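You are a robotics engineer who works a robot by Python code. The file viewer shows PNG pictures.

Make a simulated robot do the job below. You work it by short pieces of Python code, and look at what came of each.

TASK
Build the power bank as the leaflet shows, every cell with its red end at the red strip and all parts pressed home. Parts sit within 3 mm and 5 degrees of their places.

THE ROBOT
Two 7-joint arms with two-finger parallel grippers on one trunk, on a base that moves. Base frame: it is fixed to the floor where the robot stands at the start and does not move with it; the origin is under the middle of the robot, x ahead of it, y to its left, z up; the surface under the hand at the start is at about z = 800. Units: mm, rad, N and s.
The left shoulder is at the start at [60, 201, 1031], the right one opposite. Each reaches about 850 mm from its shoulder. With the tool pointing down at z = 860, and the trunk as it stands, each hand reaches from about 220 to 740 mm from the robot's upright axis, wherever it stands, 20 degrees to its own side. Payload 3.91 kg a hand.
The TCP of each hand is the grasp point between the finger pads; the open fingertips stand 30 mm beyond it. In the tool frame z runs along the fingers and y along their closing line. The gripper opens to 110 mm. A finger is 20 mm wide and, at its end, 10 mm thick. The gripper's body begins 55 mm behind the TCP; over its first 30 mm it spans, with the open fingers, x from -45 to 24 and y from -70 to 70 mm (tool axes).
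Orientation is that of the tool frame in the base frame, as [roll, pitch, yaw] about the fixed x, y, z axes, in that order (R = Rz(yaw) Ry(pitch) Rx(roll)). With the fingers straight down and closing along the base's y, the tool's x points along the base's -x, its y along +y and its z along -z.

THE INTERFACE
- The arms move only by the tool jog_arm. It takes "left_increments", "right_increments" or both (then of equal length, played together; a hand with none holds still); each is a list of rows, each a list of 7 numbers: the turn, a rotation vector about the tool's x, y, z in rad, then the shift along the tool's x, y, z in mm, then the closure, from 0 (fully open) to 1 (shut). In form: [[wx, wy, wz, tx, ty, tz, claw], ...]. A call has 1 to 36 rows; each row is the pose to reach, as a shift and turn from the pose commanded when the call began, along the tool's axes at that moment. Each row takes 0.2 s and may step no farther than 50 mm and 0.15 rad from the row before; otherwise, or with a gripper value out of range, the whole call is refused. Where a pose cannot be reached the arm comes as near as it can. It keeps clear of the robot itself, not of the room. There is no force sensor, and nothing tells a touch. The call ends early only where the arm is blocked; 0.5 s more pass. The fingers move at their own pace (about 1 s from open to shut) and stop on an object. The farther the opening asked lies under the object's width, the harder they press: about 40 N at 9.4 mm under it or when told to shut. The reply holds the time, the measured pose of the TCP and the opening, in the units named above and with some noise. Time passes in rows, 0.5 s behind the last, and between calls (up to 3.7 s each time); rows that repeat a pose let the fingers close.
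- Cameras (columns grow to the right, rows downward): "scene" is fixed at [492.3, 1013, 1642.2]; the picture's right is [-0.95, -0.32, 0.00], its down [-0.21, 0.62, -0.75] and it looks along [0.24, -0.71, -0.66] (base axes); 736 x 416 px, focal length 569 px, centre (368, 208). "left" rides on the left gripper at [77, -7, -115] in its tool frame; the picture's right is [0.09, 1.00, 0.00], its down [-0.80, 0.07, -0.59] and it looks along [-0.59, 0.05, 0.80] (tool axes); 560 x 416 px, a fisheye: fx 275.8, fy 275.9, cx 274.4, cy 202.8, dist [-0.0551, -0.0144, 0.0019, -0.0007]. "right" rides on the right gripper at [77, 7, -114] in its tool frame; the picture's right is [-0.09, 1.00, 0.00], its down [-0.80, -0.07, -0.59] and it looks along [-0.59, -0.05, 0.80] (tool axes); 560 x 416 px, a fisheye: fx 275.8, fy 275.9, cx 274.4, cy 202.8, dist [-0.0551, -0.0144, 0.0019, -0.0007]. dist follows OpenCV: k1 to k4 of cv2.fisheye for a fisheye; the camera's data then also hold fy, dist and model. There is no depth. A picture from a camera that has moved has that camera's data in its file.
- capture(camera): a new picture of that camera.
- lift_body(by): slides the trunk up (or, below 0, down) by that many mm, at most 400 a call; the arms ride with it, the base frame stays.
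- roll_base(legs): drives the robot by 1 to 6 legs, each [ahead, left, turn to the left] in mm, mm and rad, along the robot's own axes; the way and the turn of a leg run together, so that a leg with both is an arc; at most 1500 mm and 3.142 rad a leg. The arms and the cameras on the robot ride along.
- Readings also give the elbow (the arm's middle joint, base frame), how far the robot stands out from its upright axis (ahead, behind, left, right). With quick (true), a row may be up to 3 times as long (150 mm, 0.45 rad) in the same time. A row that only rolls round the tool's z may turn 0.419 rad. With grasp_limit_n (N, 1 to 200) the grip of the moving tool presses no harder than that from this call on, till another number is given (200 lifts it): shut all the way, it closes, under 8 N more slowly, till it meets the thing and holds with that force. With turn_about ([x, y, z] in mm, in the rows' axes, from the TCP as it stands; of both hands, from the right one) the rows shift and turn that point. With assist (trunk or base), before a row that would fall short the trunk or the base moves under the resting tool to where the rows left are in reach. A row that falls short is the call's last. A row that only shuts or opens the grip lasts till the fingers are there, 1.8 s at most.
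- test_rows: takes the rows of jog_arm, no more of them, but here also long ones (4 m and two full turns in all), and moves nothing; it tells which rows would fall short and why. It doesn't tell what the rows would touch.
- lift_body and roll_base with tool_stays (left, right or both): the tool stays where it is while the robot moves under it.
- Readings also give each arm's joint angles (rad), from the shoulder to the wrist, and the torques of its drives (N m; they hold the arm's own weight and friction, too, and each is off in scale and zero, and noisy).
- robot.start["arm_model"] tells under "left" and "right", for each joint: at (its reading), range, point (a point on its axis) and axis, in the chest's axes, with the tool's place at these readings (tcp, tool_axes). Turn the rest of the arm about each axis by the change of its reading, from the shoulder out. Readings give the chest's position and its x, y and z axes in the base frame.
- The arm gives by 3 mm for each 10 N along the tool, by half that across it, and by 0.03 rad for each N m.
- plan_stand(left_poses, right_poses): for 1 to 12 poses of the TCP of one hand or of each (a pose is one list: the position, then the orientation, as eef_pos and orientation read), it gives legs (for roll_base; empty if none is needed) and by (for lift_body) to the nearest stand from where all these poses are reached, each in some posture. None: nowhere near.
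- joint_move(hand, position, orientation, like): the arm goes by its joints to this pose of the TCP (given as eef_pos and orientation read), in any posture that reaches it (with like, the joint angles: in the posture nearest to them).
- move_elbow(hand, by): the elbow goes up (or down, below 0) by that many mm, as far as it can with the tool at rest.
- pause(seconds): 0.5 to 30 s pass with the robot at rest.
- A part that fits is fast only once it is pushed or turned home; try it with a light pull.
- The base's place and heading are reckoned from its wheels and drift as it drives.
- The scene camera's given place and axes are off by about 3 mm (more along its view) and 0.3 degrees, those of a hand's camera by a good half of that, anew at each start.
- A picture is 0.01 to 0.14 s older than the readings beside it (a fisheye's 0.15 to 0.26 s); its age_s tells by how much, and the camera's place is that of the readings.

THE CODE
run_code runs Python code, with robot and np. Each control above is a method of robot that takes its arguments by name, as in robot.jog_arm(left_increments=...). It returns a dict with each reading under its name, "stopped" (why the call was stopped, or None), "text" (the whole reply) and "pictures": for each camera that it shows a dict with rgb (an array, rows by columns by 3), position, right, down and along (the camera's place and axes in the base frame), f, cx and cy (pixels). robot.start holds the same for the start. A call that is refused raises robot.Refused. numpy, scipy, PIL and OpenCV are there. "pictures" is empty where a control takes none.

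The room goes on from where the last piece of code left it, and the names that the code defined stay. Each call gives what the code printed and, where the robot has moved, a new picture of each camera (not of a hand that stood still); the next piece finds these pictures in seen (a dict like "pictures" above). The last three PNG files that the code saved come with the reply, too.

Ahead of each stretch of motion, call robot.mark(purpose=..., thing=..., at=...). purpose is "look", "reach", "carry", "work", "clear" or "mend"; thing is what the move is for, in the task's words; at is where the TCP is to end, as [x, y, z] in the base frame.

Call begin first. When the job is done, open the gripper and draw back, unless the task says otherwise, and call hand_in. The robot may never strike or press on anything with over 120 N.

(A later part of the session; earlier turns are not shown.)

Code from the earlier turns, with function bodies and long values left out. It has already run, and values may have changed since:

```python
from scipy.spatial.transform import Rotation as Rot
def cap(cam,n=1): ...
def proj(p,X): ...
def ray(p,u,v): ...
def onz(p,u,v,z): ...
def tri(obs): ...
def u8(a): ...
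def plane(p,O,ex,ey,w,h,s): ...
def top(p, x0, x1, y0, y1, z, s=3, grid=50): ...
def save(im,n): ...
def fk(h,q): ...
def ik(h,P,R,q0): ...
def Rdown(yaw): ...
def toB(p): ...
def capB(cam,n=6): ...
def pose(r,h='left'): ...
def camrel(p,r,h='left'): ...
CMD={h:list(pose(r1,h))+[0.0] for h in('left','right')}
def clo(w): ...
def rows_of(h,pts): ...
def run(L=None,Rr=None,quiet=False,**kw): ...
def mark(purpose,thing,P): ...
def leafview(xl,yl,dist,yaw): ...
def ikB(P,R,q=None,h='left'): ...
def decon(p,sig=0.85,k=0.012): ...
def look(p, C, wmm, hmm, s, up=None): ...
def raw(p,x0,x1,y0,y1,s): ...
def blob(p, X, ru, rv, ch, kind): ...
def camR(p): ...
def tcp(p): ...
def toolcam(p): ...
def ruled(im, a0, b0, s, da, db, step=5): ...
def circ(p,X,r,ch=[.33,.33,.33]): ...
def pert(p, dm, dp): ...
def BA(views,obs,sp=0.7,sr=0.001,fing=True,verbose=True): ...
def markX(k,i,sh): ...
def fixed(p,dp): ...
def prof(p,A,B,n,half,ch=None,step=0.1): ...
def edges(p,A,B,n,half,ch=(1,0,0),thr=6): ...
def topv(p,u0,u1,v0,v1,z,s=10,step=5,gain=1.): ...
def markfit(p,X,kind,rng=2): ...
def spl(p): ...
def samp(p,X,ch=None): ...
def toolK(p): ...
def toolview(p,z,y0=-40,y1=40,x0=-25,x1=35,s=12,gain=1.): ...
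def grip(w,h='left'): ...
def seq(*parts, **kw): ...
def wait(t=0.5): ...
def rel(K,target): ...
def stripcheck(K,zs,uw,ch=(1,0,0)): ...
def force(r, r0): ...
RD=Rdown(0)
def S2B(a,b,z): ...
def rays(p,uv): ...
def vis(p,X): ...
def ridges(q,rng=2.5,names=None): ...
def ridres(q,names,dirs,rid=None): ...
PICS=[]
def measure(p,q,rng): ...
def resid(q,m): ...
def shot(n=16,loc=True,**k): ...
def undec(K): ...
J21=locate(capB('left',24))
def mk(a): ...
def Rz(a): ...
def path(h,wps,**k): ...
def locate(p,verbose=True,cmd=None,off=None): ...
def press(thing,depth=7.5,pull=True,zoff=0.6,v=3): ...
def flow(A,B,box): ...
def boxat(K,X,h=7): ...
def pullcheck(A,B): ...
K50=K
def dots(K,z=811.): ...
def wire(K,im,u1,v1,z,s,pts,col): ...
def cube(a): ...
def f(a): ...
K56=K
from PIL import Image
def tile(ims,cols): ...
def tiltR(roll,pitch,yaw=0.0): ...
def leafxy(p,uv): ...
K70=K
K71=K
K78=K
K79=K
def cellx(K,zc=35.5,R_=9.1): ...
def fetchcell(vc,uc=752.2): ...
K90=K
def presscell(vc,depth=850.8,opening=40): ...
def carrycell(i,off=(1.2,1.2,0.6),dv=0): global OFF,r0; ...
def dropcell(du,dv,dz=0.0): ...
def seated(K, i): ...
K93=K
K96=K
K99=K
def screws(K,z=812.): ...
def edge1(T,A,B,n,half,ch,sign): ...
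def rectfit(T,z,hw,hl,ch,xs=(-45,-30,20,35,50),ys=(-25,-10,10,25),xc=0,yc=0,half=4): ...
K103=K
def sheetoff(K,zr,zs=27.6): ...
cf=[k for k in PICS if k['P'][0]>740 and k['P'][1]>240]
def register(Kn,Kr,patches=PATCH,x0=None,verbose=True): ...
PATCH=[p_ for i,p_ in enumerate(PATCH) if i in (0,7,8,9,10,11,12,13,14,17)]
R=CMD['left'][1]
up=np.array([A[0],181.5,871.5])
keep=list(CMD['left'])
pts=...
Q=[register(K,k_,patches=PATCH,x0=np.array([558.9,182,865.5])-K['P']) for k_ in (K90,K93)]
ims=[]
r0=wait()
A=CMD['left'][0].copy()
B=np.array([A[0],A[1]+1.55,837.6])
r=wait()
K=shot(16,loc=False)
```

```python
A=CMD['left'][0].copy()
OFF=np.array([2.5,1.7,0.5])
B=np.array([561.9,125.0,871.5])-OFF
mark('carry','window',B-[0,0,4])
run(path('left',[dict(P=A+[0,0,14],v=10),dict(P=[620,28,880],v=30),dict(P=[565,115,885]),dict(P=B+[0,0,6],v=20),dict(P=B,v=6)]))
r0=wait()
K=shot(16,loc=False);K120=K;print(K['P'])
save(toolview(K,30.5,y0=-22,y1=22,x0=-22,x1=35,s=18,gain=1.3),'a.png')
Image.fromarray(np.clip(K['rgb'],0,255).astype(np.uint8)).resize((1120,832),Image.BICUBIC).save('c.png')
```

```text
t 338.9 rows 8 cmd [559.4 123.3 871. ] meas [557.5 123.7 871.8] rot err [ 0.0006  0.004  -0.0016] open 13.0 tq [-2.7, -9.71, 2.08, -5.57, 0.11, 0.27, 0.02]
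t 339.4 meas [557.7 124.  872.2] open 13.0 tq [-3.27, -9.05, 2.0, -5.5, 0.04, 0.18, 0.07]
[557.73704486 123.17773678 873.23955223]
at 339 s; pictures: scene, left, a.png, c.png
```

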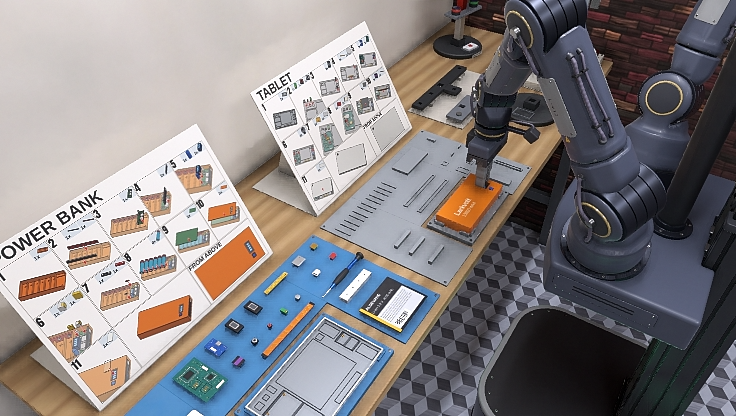

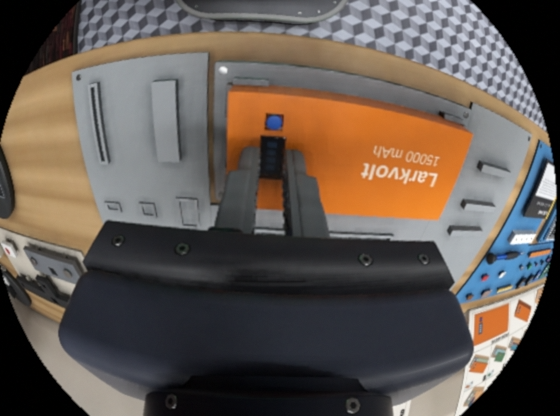

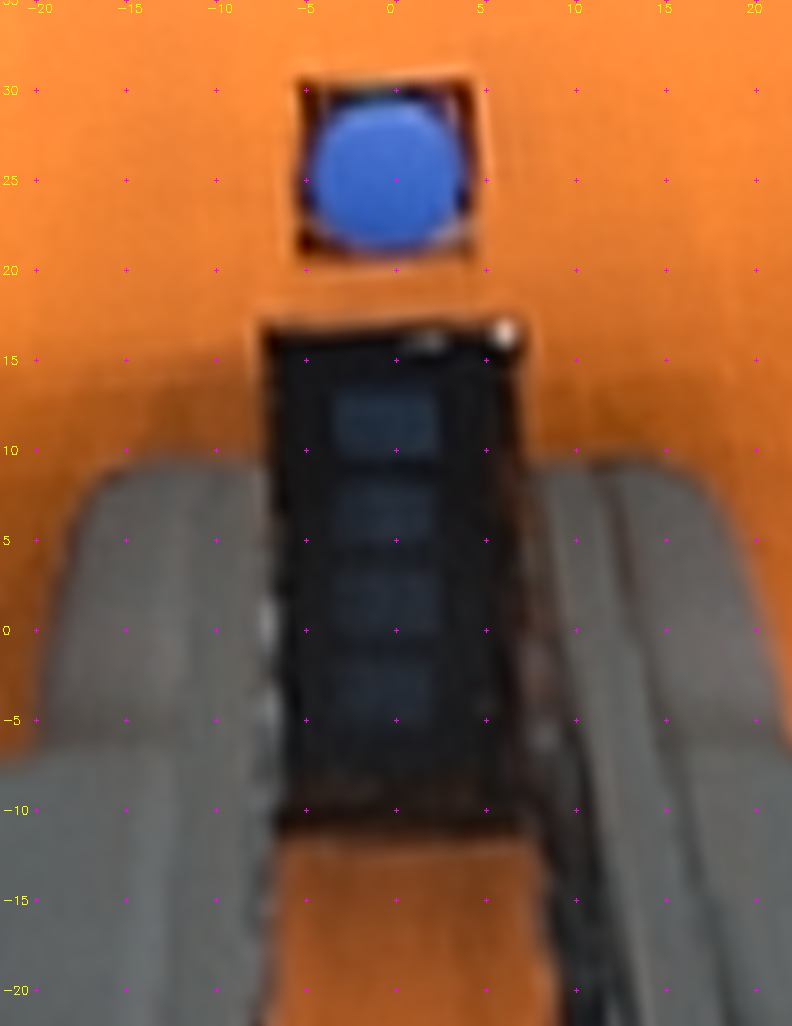

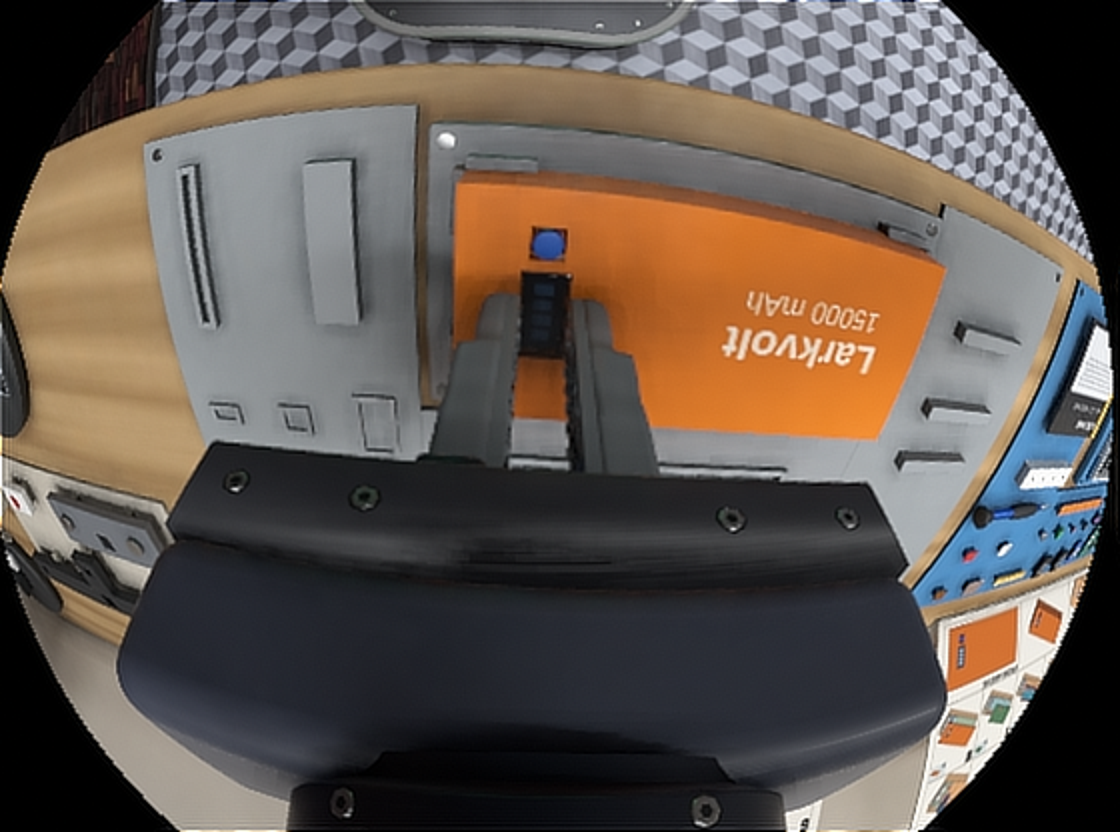

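```python
PAT2=[(510.5,89.5,812,6,6),(506,-38,804.8,6,6),(517,48,811,7,14),(590,48,811,7,14),(515,-18,807,7,8),(597,-18,807,7,8),(632,55,807,16,10),(632,-22,807,8,10),(632,17,807,10,10),(497,72,803,7,8),(510.5,275,812,6,6),(480,60,800,8,10),(480,200,800,8,10),(505,180,812,4,10)]
def reg2(K,guess): 
    Q=[register(K,PICS[i],patches=PAT2,x0=np.array(guess)-K['P'],verbose=False) for i in (21,24)]
    print([ (np.round(q['P'],2),np.round(Rot.from_matrix(q['R']@RD.T).as_rotvec()*1000,1)) for q in Q]);return Q[0]
Q=reg2(K120,[560.3,125.3,871.7])
def lidfeat(K):
    z=837.5;RB=(1,0,-1);Rr=(1,0,0)
    far=[round(edge1(K,[598.7,v-5,z],[598.7,v+5,z],[1,0,0],3,RB,-1)[0],2) for v in (165,200,240)]
    port=[round(edge1(K,[u-4,97.4,z],[u+4,97.4,z],[0,1,0],3,RB,1)[0],2) for u in (528,540,550)]
    bl=[round(edge1(K,[u-.8,120,z],[u+.8,120,z],[0,1,0],2,Rr,-1)[0],2) for u in (532,535.5,539.3)]
    br=[round(edge1(K,[u-.8,130,z],[u+.8,130,z],[0,1,0],2,Rr,1)[0],2) for u in (532,535.5,539.3)]
    bn=[round(edge1(K,[530.6,v-1,z],[530.6,v+1,z],[1,0,0],2,Rr,-1)[0],2) for v in (121.8,125,128.2)]
    bf=[round(edge1(K,[540.6,v-1,z],[540.6,v+1,z],[1,0,0],2,Rr,1)[0],2) for v in (121.8,125,128.2)]
    print('far',far,'port',port,'\nbutton hole v',bl,br,'u',bn,bf)
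lidfeat(Q)
save(topv(Q,522,580,105,145,837.5,s=18,gain=1.3),'a.png')
# the lid's holes as seen on its rest, for their spacing
for k_,z in ((K99,815),(K96,815),(cf[4],815),(cf[2],815)):
    Rr=(1,0,0)
    w=[edge1(k_,[664,v,z],[670,v,z],[0,1,0],3,Rr,s)[0] for v,s in ((318.3,-1),(328.3,1),(332.5,-1),(360.5,1))]
    n=[edge1(k_,[u,v-2,z],[u,v+2,z],[1,0,0],3,Rr,s)[0] for u,v,s in ((662,323.3,-1),(672,323.3,1),(660,346,-1),(674,346,1))]
    print(np.round(np.array(w)-w[0],2),np.round(np.array(n)-n[0],2))
```

```text
[(array([560.68, 125.41, 872.48]), array([ 1. ,  4.1, -1. ])), (array([560.38, 125.28, 870.88]), array([ 0.6,  2.1, -2.3]))]
far [598.99, 599.13, 599.12] port [98.03, 98.01, 98.08] 
button hole v [120.0, 120.11, 119.89] [130.06, 130.33, 130.02] u [531.68, 531.66, 531.44] [541.79, 541.81, 541.69]
[ 0.    9.98 13.81 41.92] [ 0.    9.75 -2.11 11.81]
[ 0.    9.97 13.79 41.8 ] [ 0.    9.97 -1.99 11.99]
[ 0.    9.65 13.66 41.84] [ 0.    9.79 -2.18 12.15]
[ 0.    9.85 13.84 41.89] [ 0.   10.06 -2.19 12.24]
at 339 s; pictures: a.png
```

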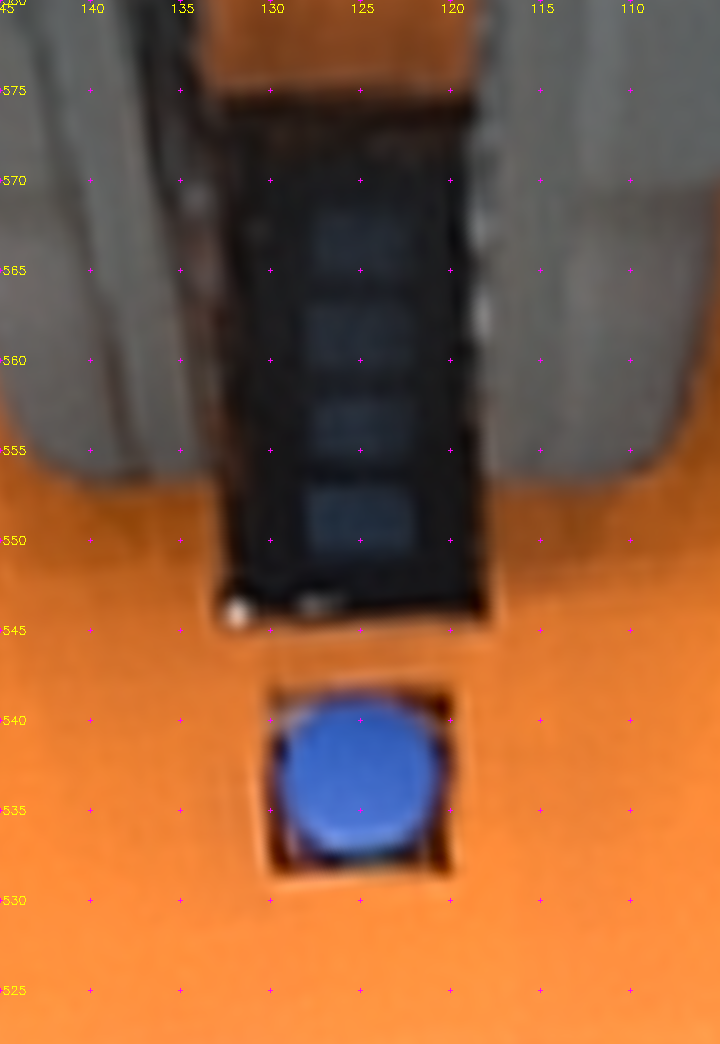

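```python
Rt=tiltR(0.035,-0.12,0.0)
toe=np.array([546.5,125.4,837.6]);offn=np.array([1.28,2.1,1.2])
B=toe-Rt@[17.0,0,30.5]-offn;print(B)
seq([dict(P=B+[0,0,2.2],R=Rt,v=4),dict(P=B,v=2)],quiet=True)
r=wait();print('F',force(r,r0))
K=shot(16,loc=False);K121=K
Q=reg2(K,B+offn);lidfeat(Q);print('toe',np.round(Q['P']+Q['R']@[17,0,30.5],2))
save(topv(Q,522,580,105,145,837.5,s=18,gain=1.5),'a.png')
```

```text
[558.44876063 122.23271793 868.6972259 ]
t 340.8 meas [556.5 122.2 869.5] open 13.0 tq [-2.81, -8.69, 1.62, -5.59, -0.02, 0.16, 0.05]
F [-1.  -0.3  1.8]
[(array([560.41, 124.37, 869.87]), array([  38.6, -119.4,   -2.7])), (array([560.37, 124.28, 868.23]), array([  38.4, -118. ,   -3.7]))]
far [599.23, 599.48, 599.62] port [98.03, 97.98, 97.89] 
button hole v [120.14, 119.91, 119.94] [130.27, 130.04, 130.01] u [531.89, 531.77, 531.71] [541.61, 541.78, 541.59]
toe [547.17 125.62 837.59]
at 341 s; pictures: scene, left, a.png
```

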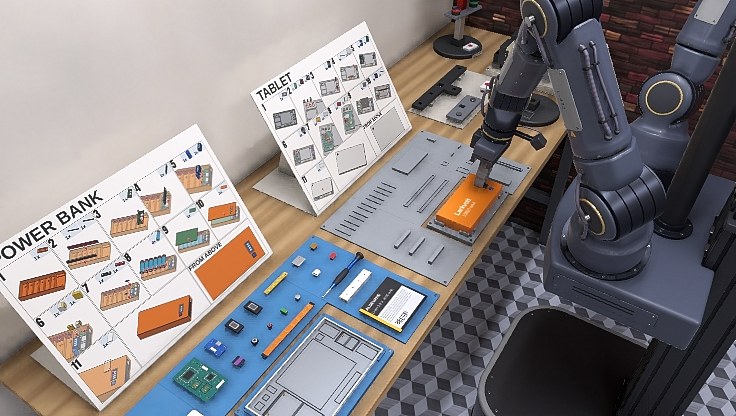

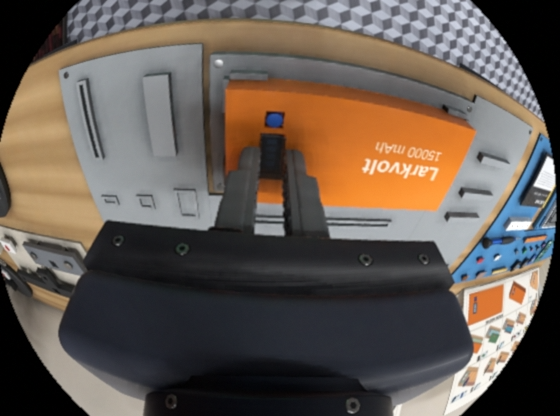

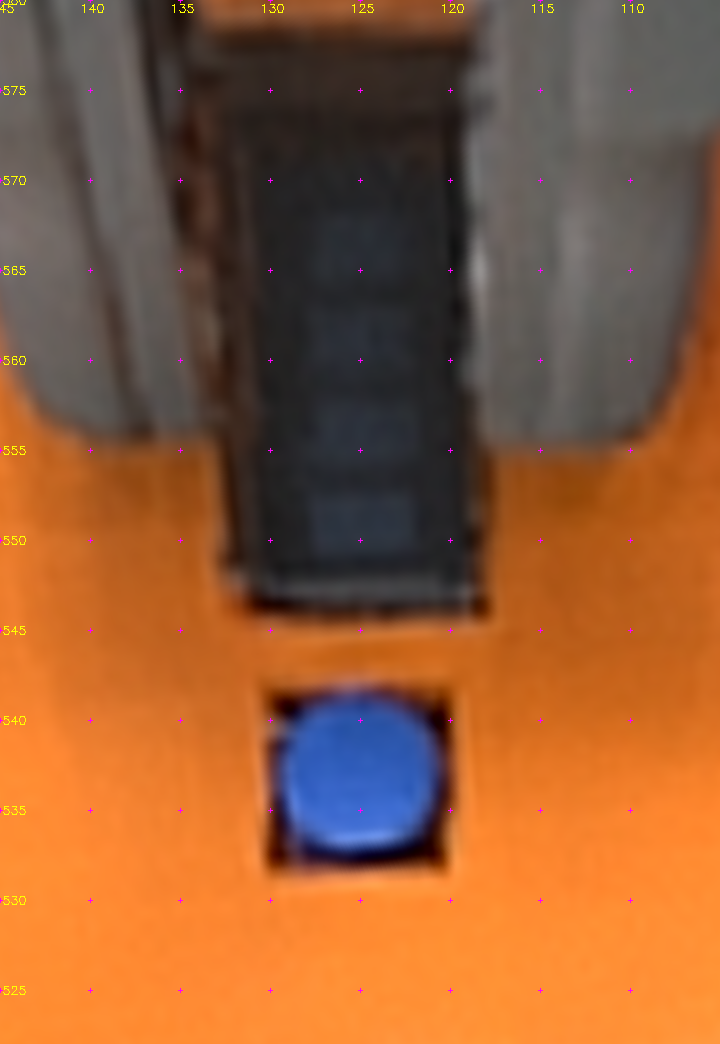

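```python
A=CMD['left'][0].copy();R=CMD['left'][1]
pts=[(A+d,R,CMD['left'][2]) for d in ([-0.2,-0.3,-0.3],[-0.4,-0.6,-0.6],[-0.7,-0.7,-0.9],[-1.0,-0.7,-1.0],[-1.4,-0.7,-1.0])]
run(pts,quiet=True)
r=wait();print('F',force(r,r0))
K=shot(16,loc=False);K122=K
Q=reg2(K,CMD['left'][0]+[1.9,2.1,1.2]);lidfeat(Q);print('toe',np.round(Q['P']+Q['R']@[17,0,30.5],2))
save(topv(Q,522,580,105,145,837.5,s=18,gain=1.5),'a.png')
```

```text
t 342.4 meas [557.  121.6 869.1] open 13.0 tq [-2.87, -8.51, 1.54, -5.35, -0.04, 0.18, 0.07]
F [-0.9 -0.4  2.5]
[(array([560.29, 123.7 , 869.3 ]), array([  39.1, -119.6,   -2.8])), (array([560.22, 123.61, 867.73]), array([  38.5, -119.5,   -4.3]))]
far [599.41, 599.65, 599.47] port [98.04, 97.94, 97.92] 
button hole v [119.99, 119.87, 119.99] [130.15, 130.04, 130.17] u [531.78, 531.94, 531.85] [541.69, 542.1, 541.79]
toe [547.05 124.97 837.01]
at 342 s; pictures: scene, a.png
```

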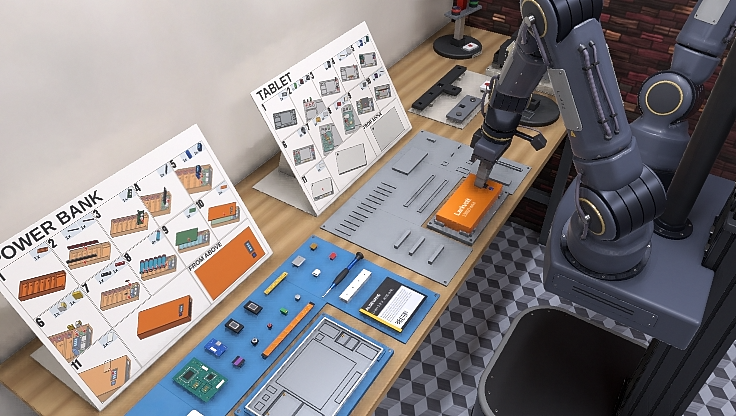

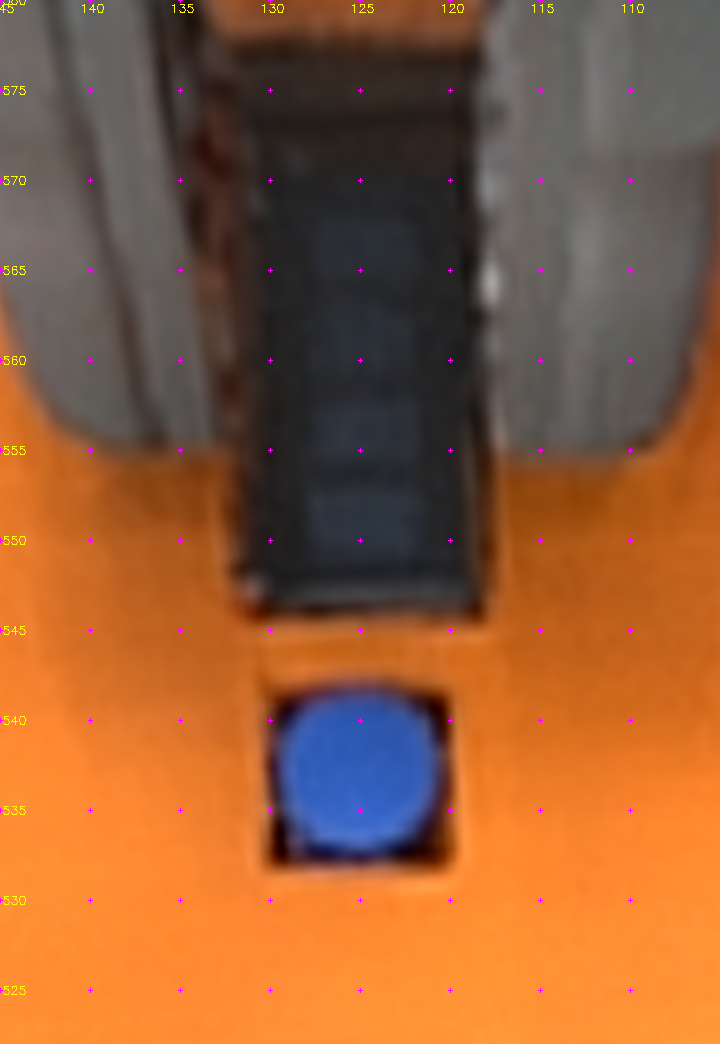

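```python
A=CMD['left'][0].copy();R=CMD['left'][1]
pts=[(A+d,R,CMD['left'][2]) for d in ([-0.5,0.05,0.1],[-1.0,0.1,0.1],[-1.4,0.1,0.1])]
run(pts,quiet=True)
r=wait();print('F',force(r,r0))
K=shot(16,loc=False);K123=K
Q=reg2(K,CMD['left'][0]+[3,2.1,1.2]);lidfeat(Q);print('toe',np.round(Q['P']+Q['R']@[17,0,30.5],2))
save(topv(Q,522,580,105,145,837.5,s=18,gain=1.5),'a.png')
```

```text
t 343.6 meas [555.1 122.1 869.3] open 13.0 tq [-2.89, -8.45, 1.48, -5.4, -0.03, 0.16, 0.08]
F [-1.  -0.3  2.7]
[(array([558.49, 123.55, 869.56]), array([  38.7, -120. ,   -2.7])), (array([558.46, 123.65, 868.11]), array([  38. , -118.8,   -4. ]))]
far [599.25, 599.49, 599.27] port [97.89, 97.91, 97.85] 
button hole v [119.65, 119.71, 119.92] [129.84, 130.07, 129.4] u [531.69, 531.76, 531.65] [541.47, 542.13, 541.92]
toe [545.26 124.81 837.27]
at 344 s; pictures: scene, a.png
```

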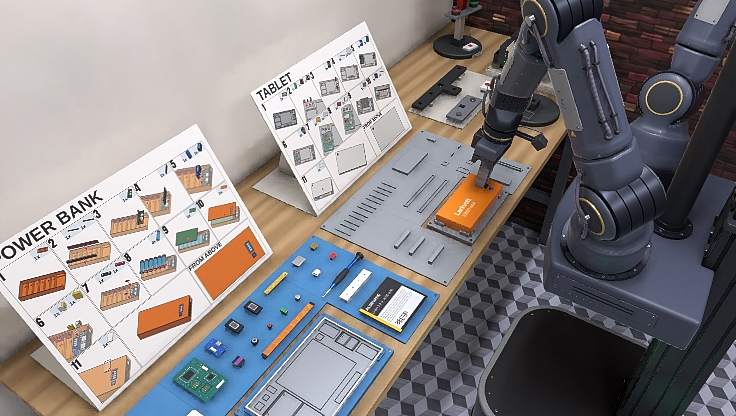

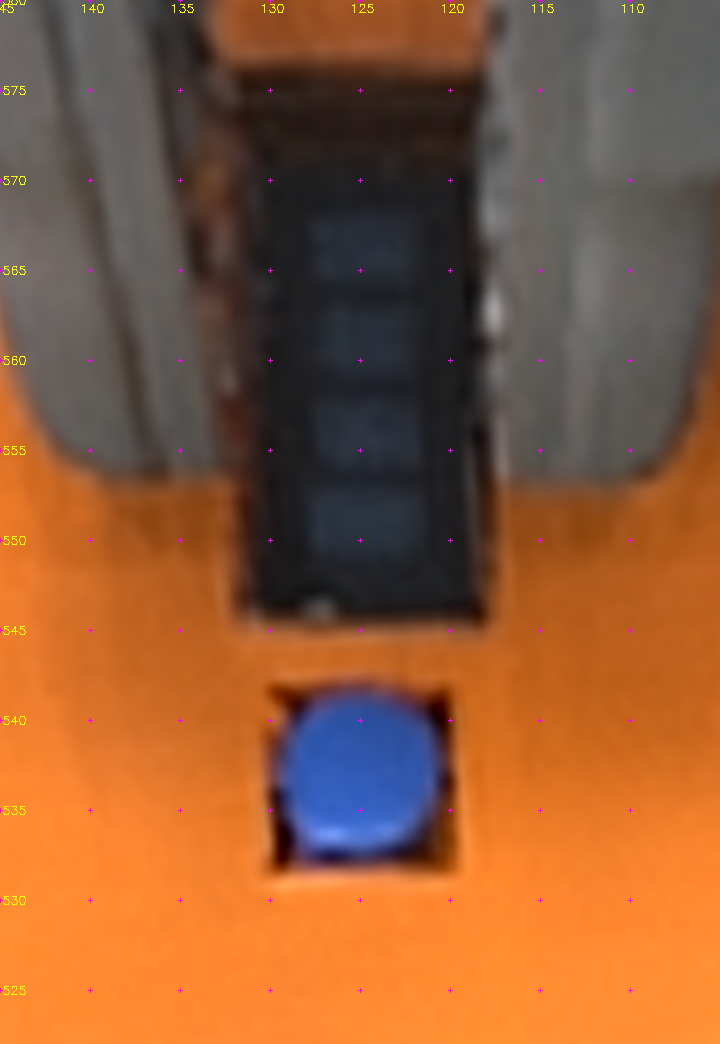

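```python
A=CMD['left'][0].copy();R=CMD['left'][1]
pts=[(A+d,R,CMD['left'][2]) for d in ([0.8,0,0],[0.9,0,-0.4],[0.9,0,-1.0],[0.9,0,-1.5])]
run(pts,quiet=True)
r=wait();print('F',force(r,r0))
K=shot(16,loc=False);K124=K
Q=reg2(K,CMD['left'][0]+[2.7,2.1,1.5]);lidfeat(Q);print('toe',np.round(Q['P']+Q['R']@[17,0,30.5],2))
save(topv(Q,522,580,105,145,837.5,s=18,gain=1.5),'a.png')
```

```text
t 345.2 meas [555.9 122.  867.5] open 13.0 tq [-3.06, -8.24, 1.7, -4.82, 0.07, 0.15, 0.07]
F [-0.1  0.1  3.3]
[(array([559.25, 123.63, 868.07]), array([  38.6, -120.9,   -2.7])), (array([559.22, 123.52, 866.49]), array([  38.2, -120.4,   -4.2]))]
far [599.32, 599.42, 599.79] port [98.02, 97.96, 97.95] 
button hole v [119.57, 119.72, 119.99] [130.17, 129.99, 129.84] u [531.51, 531.73, 531.67] [541.45, 541.97, 541.93]
toe [546.05 124.88 835.76]
at 345 s; pictures: scene, a.png
```

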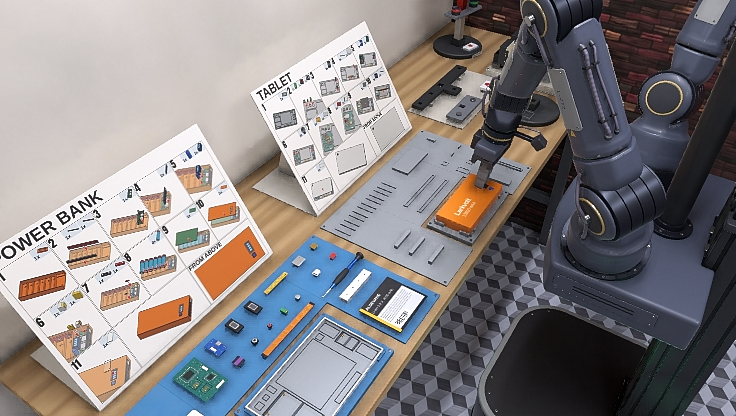

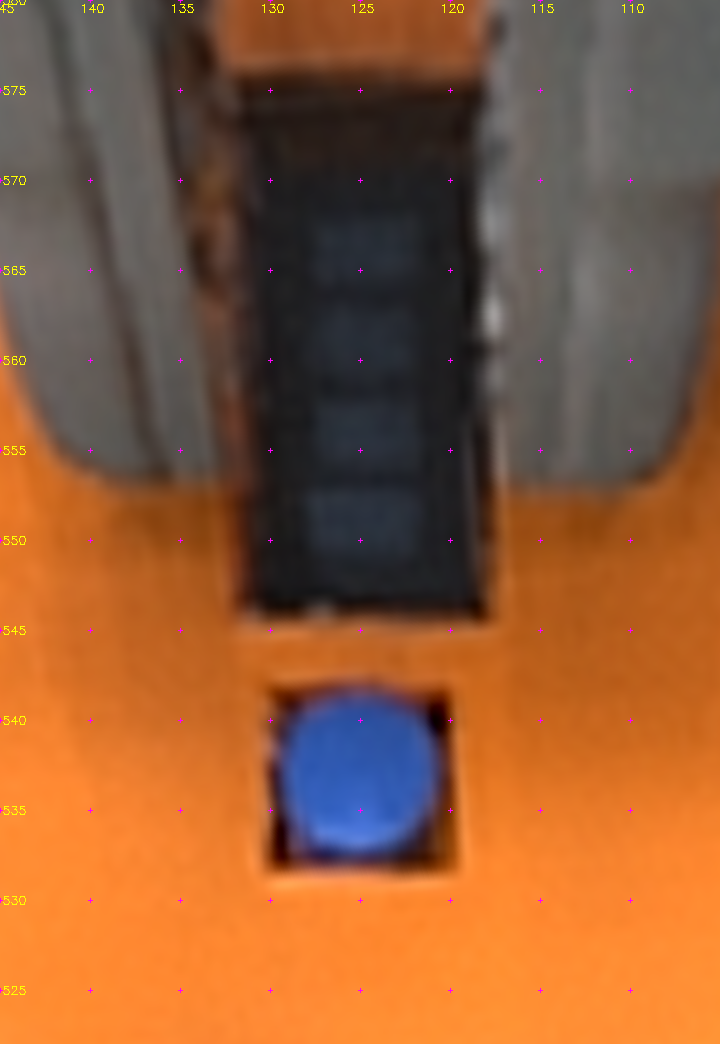

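```python
A=CMD['left'][0].copy();R=CMD['left'][1]
run([(A,R,clo(17.5))]*2,quiet=True)
r=wait();print('F',force(r,r0))
K=shot(16,loc=False);K125=K
Q=reg2(K,CMD['left'][0]+[2.7,2.1,1.5]);lidfeat(Q)
save(topv(Q,522,580,105,145,837.5,s=18,gain=1.8),'a.png')
```

```text
t 347.2 meas [555.5 121.6 867.5] open 17.8 tq [-2.57, -8.33, 1.31, -5.46, -0.12, 0.17, 0.05]
F [-1.7 -0.6  3.5]
[(array([559.04, 123.15, 867.98]), array([  39.7, -114.1,   -2.4])), (array([558.95, 123.27, 866.57]), array([  38.8, -113.9,   -3.6]))]
far [598.86, 599.57, 599.31] port [98.74, 98.58, 98.73] 
button hole v [120.79, 121.37, 120.44] [130.61, 130.89, 130.77] u [531.71, 531.7, 531.92] [541.88, 541.68, 541.64]
at 347 s; pictures: scene, left, a.png
```

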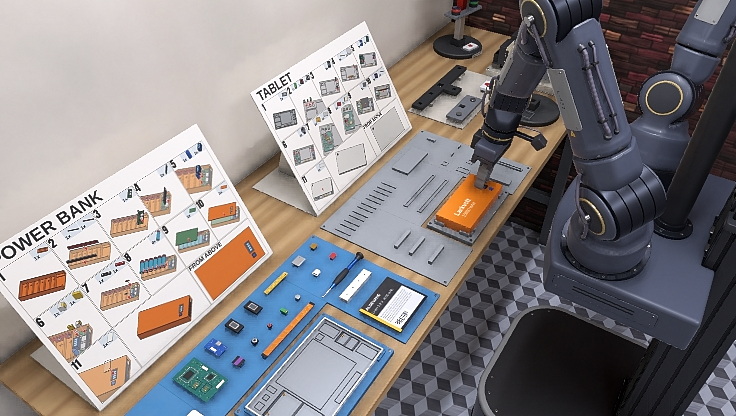

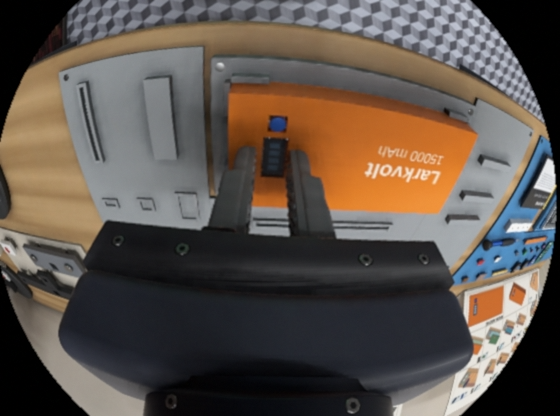

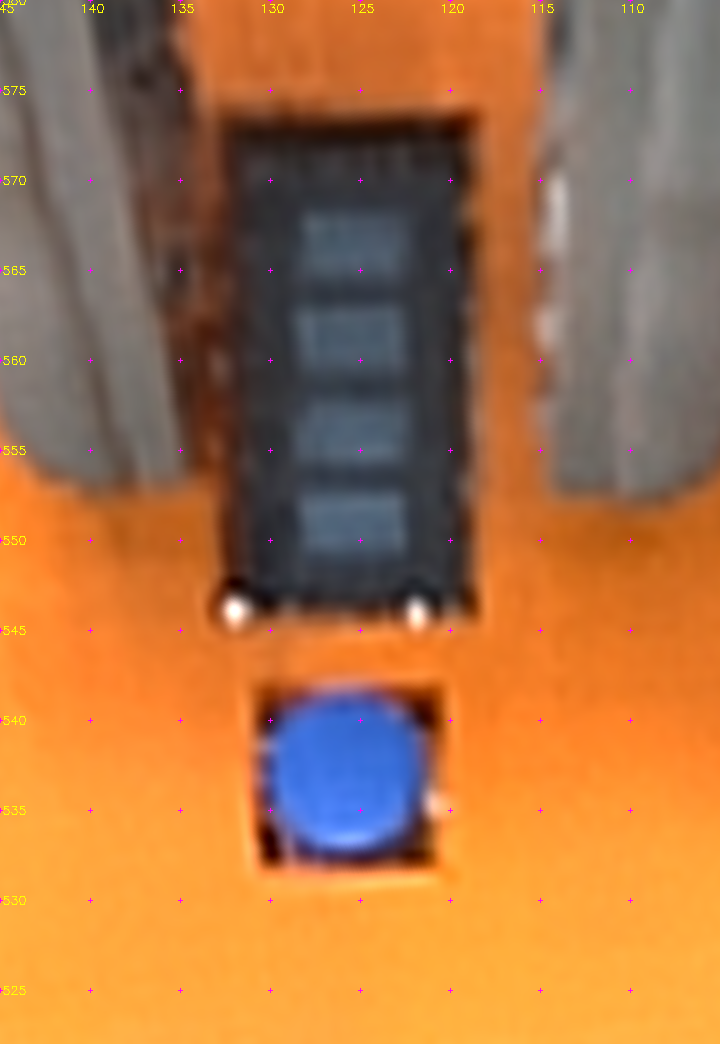

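```python
A=CMD['left'][0].copy()
offn=np.array([1.8,1.8,1.0])
B=np.array([559.6,106.8,871.0])-offn
mark('work','window',B-[0,0,3])
pts=path('left',[dict(P=A+[0,0,5],v=6),dict(P=B+[0,3,2.5],R=RD,c=clo(30),v=9),dict(P=B,v=5)])
r=run(pts,quiet=True)
r0=wait()
K=shot(16,loc=False);K126=K
Q=reg2(K,B+offn);lidfeat(Q)
save(topv(Q,522,580,85,145,837.5,s=15,gain=1.5),'a.png')
```

```text
t 349.0 meas [557.2 104.9 871.9] open 29.5 tq [-3.2, -9.6, 2.0, -5.33, 0.04, 0.15, 0.09]
[(array([560.44, 106.39, 871.49]), array([ 1.9, -0.1, -1.1])), (array([560.14, 106.56, 869.98]), array([ 0.9, -0.5, -2.6]))]
far [599.47, 599.44, 599.5] port [98.58, 98.55, 98.56] 
button hole v [120.43, 120.78, 120.58] [130.69, 130.92, 130.87] u [531.89, 531.85, 531.66] [541.68, 542.14, 541.87]
at 349 s; pictures: scene, left, a.png
```

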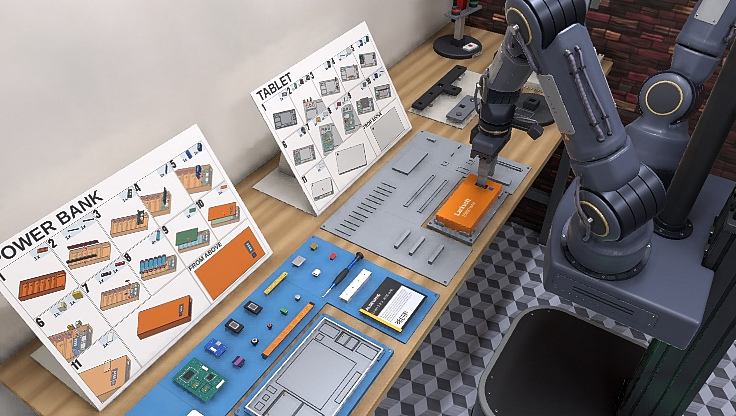

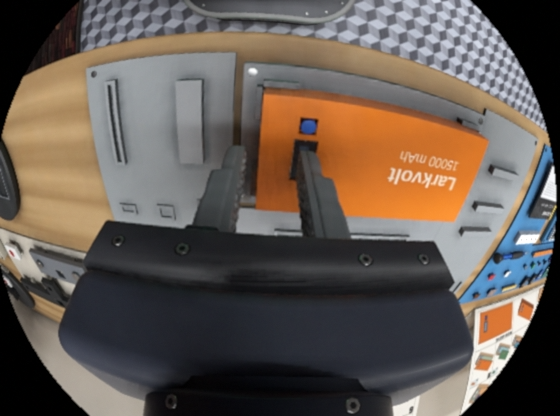

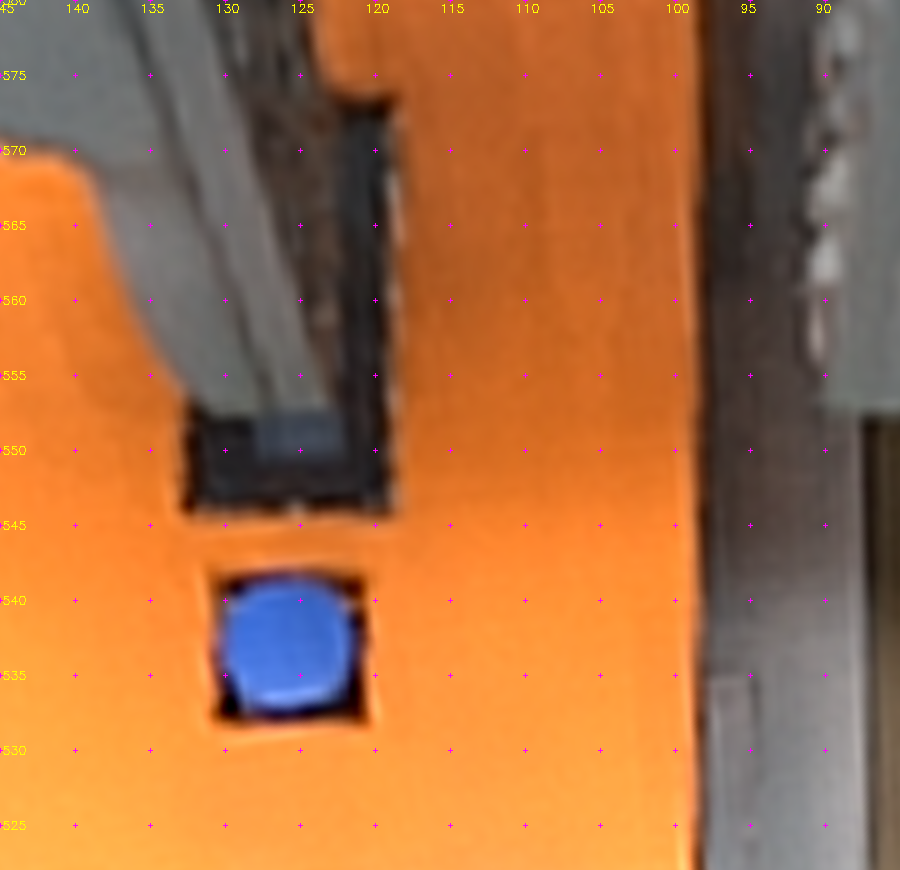

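```python
A=CMD['left'][0].copy()
B=np.array([A[0]-0.5,A[1],856.0])
pts=path('left',[dict(P=B,v=3.5)])
r=run(pts+[pts[-1]],quiet=True);print('F',force(r,r0),r['left_opening'])
K=shot(16,loc=False);K127=K
Q=reg2(K,[559.8,106.5,865.5]);lidfeat(Q)
save(topv(Q,522,580,85,145,837.5,s=15,gain=1.5),'a.png')
```

```text
F [-3.   3.1 27.5] 30.0
[(array([559.43, 106.16, 866.29]), array([13.6, -3.7, -0.7])), (array([559.18, 106.28, 864.7 ]), array([12.5, -4.3, -2.2]))]
far [599.55, 599.86, 599.87] port [98.44, 98.48, 98.41] 
button hole v [120.32, 120.62, 120.49] [130.63, 130.63, 130.58] u [531.8, 531.74, 531.97] [541.85, 541.84, 541.95]
at 350 s; pictures: scene, left, a.png
```

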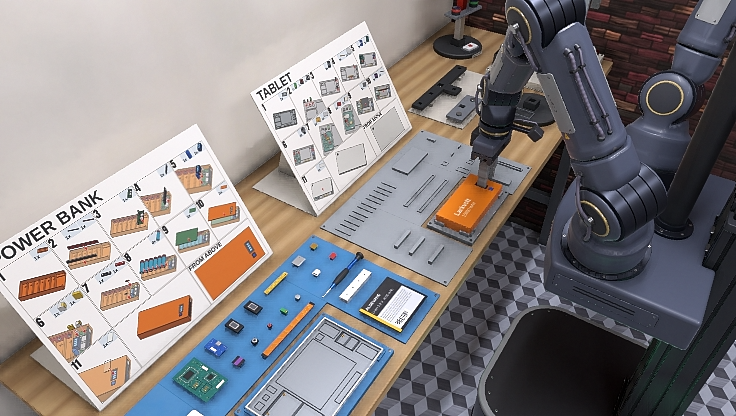

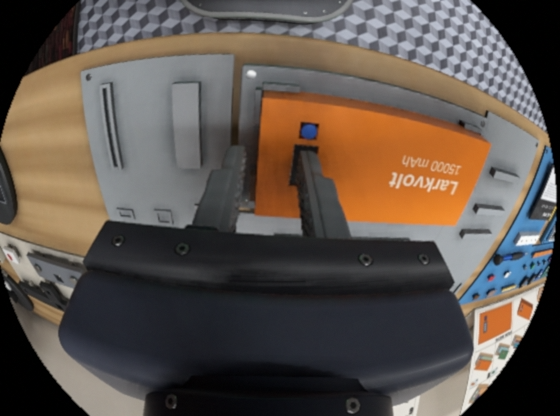

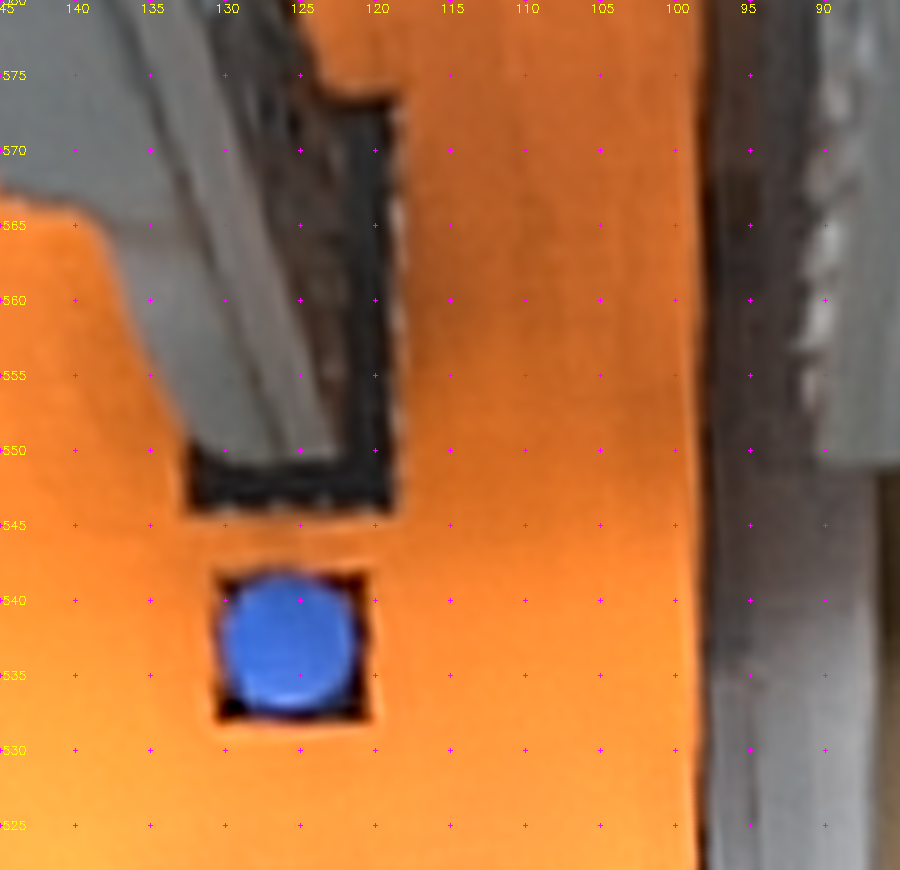

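```python
A=CMD['left'][0].copy()
B=np.array([545.0,150.0,985.0])
mark('clear','power bank',B)
run(path('left',[dict(P=[A[0],A[1],880],v=16),dict(P=B,c=0.0,v=35)]),grasp_limit_n=200)
r=wait(0.7)
K=shot(16,loc=False);K128=K
Image.fromarray(np.clip(K['rgb'],0,255).astype(np.uint8)).resize((1120,832),Image.BICUBIC).save('c.png')
save(topv(K,500,620,80,285,837.5,s=6,step=10,gain=1.0),'a.png')
S=capB('scene',16);save(raw(S,320,540,120,300,6),'b.png')
```

```text
t 352.3 rows 7 cmd [545. 150. 985.] meas [544.  149.9 986.2] rot err [ 0.0046 -0.002   0.0014] open 109.8 tq [-2.57, -5.71, 1.77, -7.5, -0.01, 0.18, 0.12]
t 353.0 meas [544.1 149.9 986. ] open 109.8 tq [-2.29, -5.96, 1.92, -7.19, 0.05, 0.15, 0.08]
at 353 s; pictures: scene, left, c.png, a.png, b.png
```

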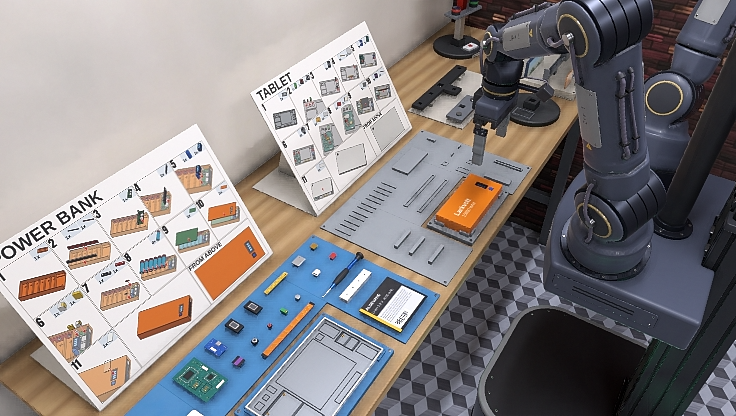

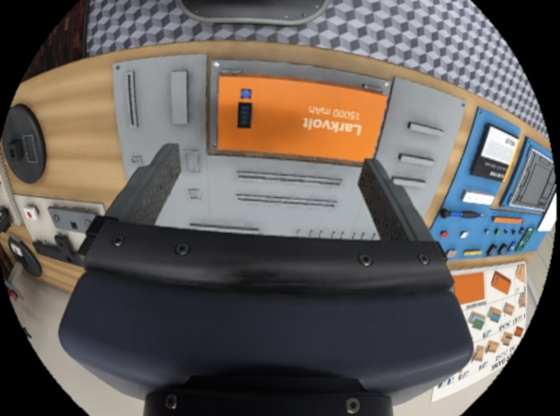

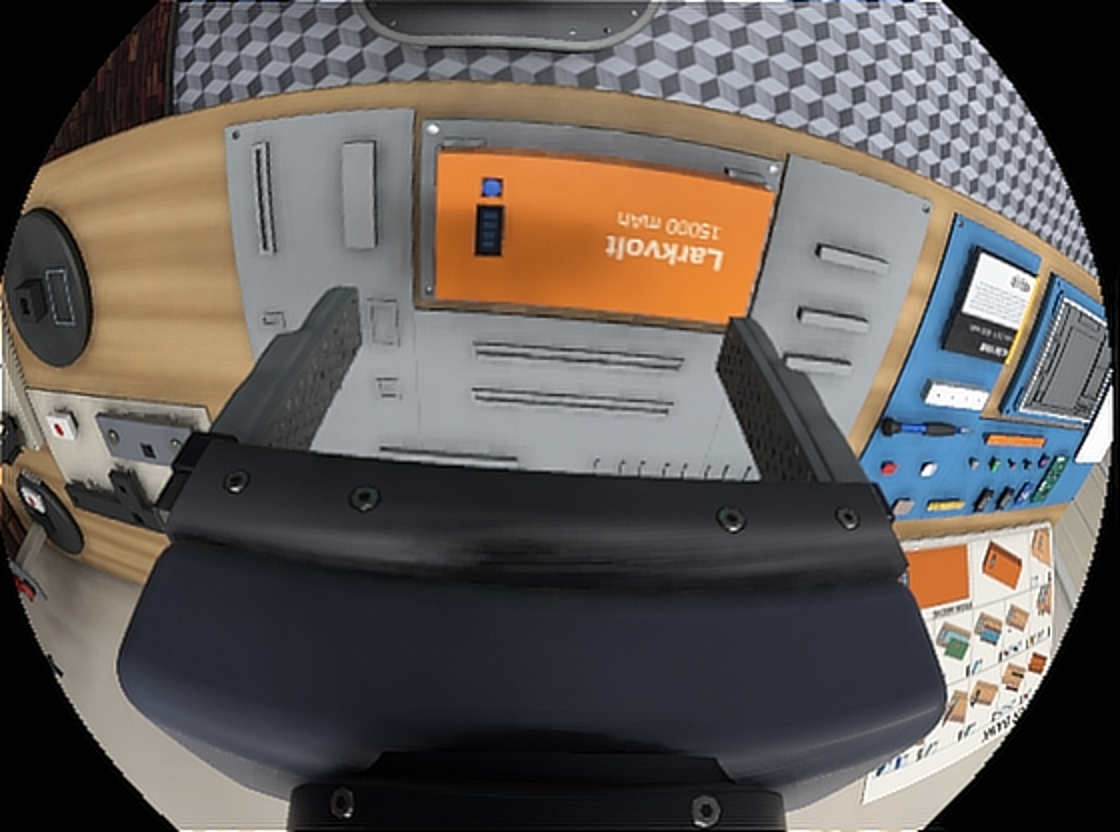

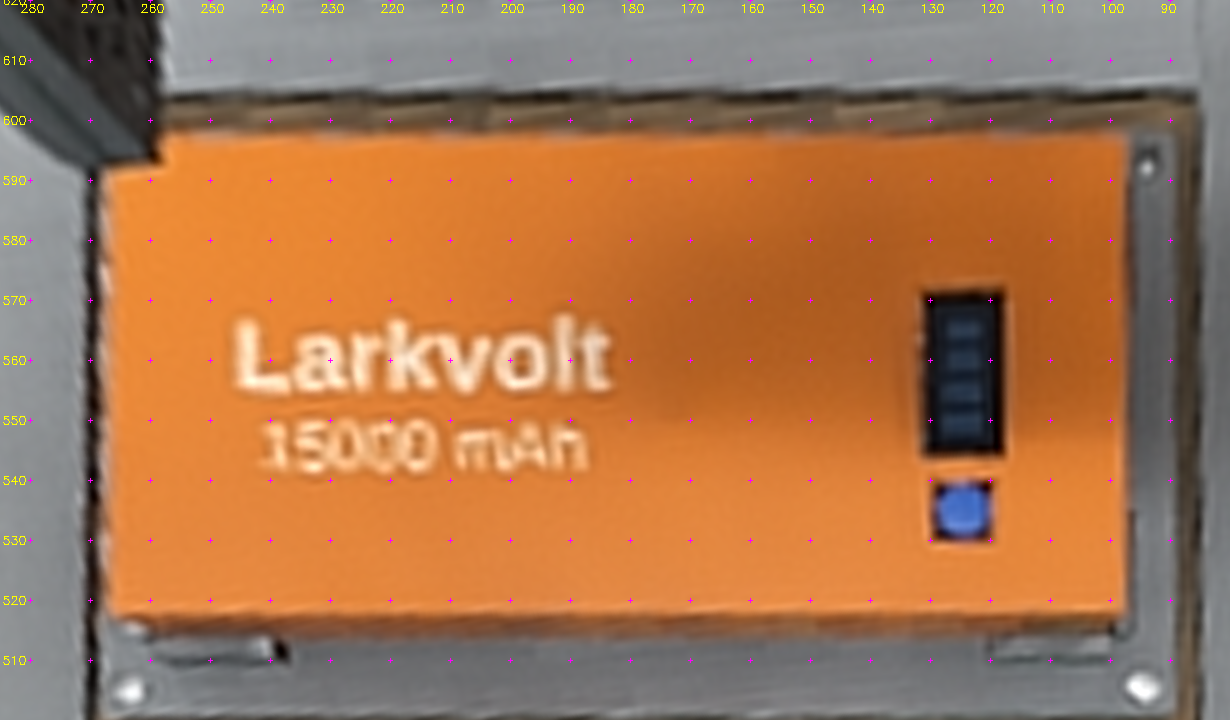

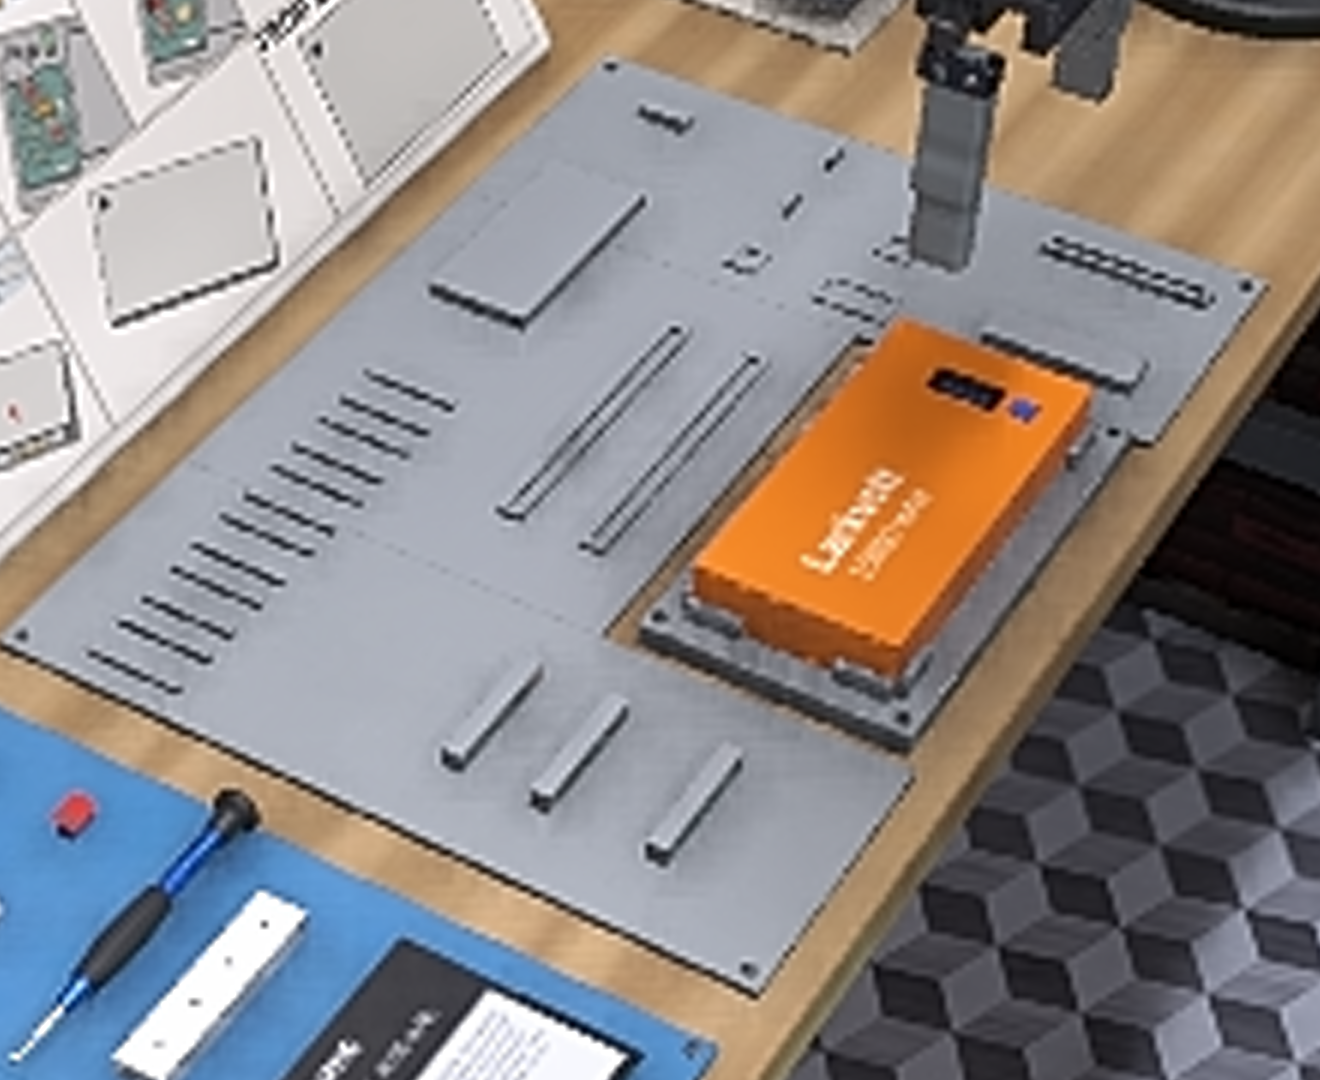

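Request:
hand_in()

```text
Handed in.
```

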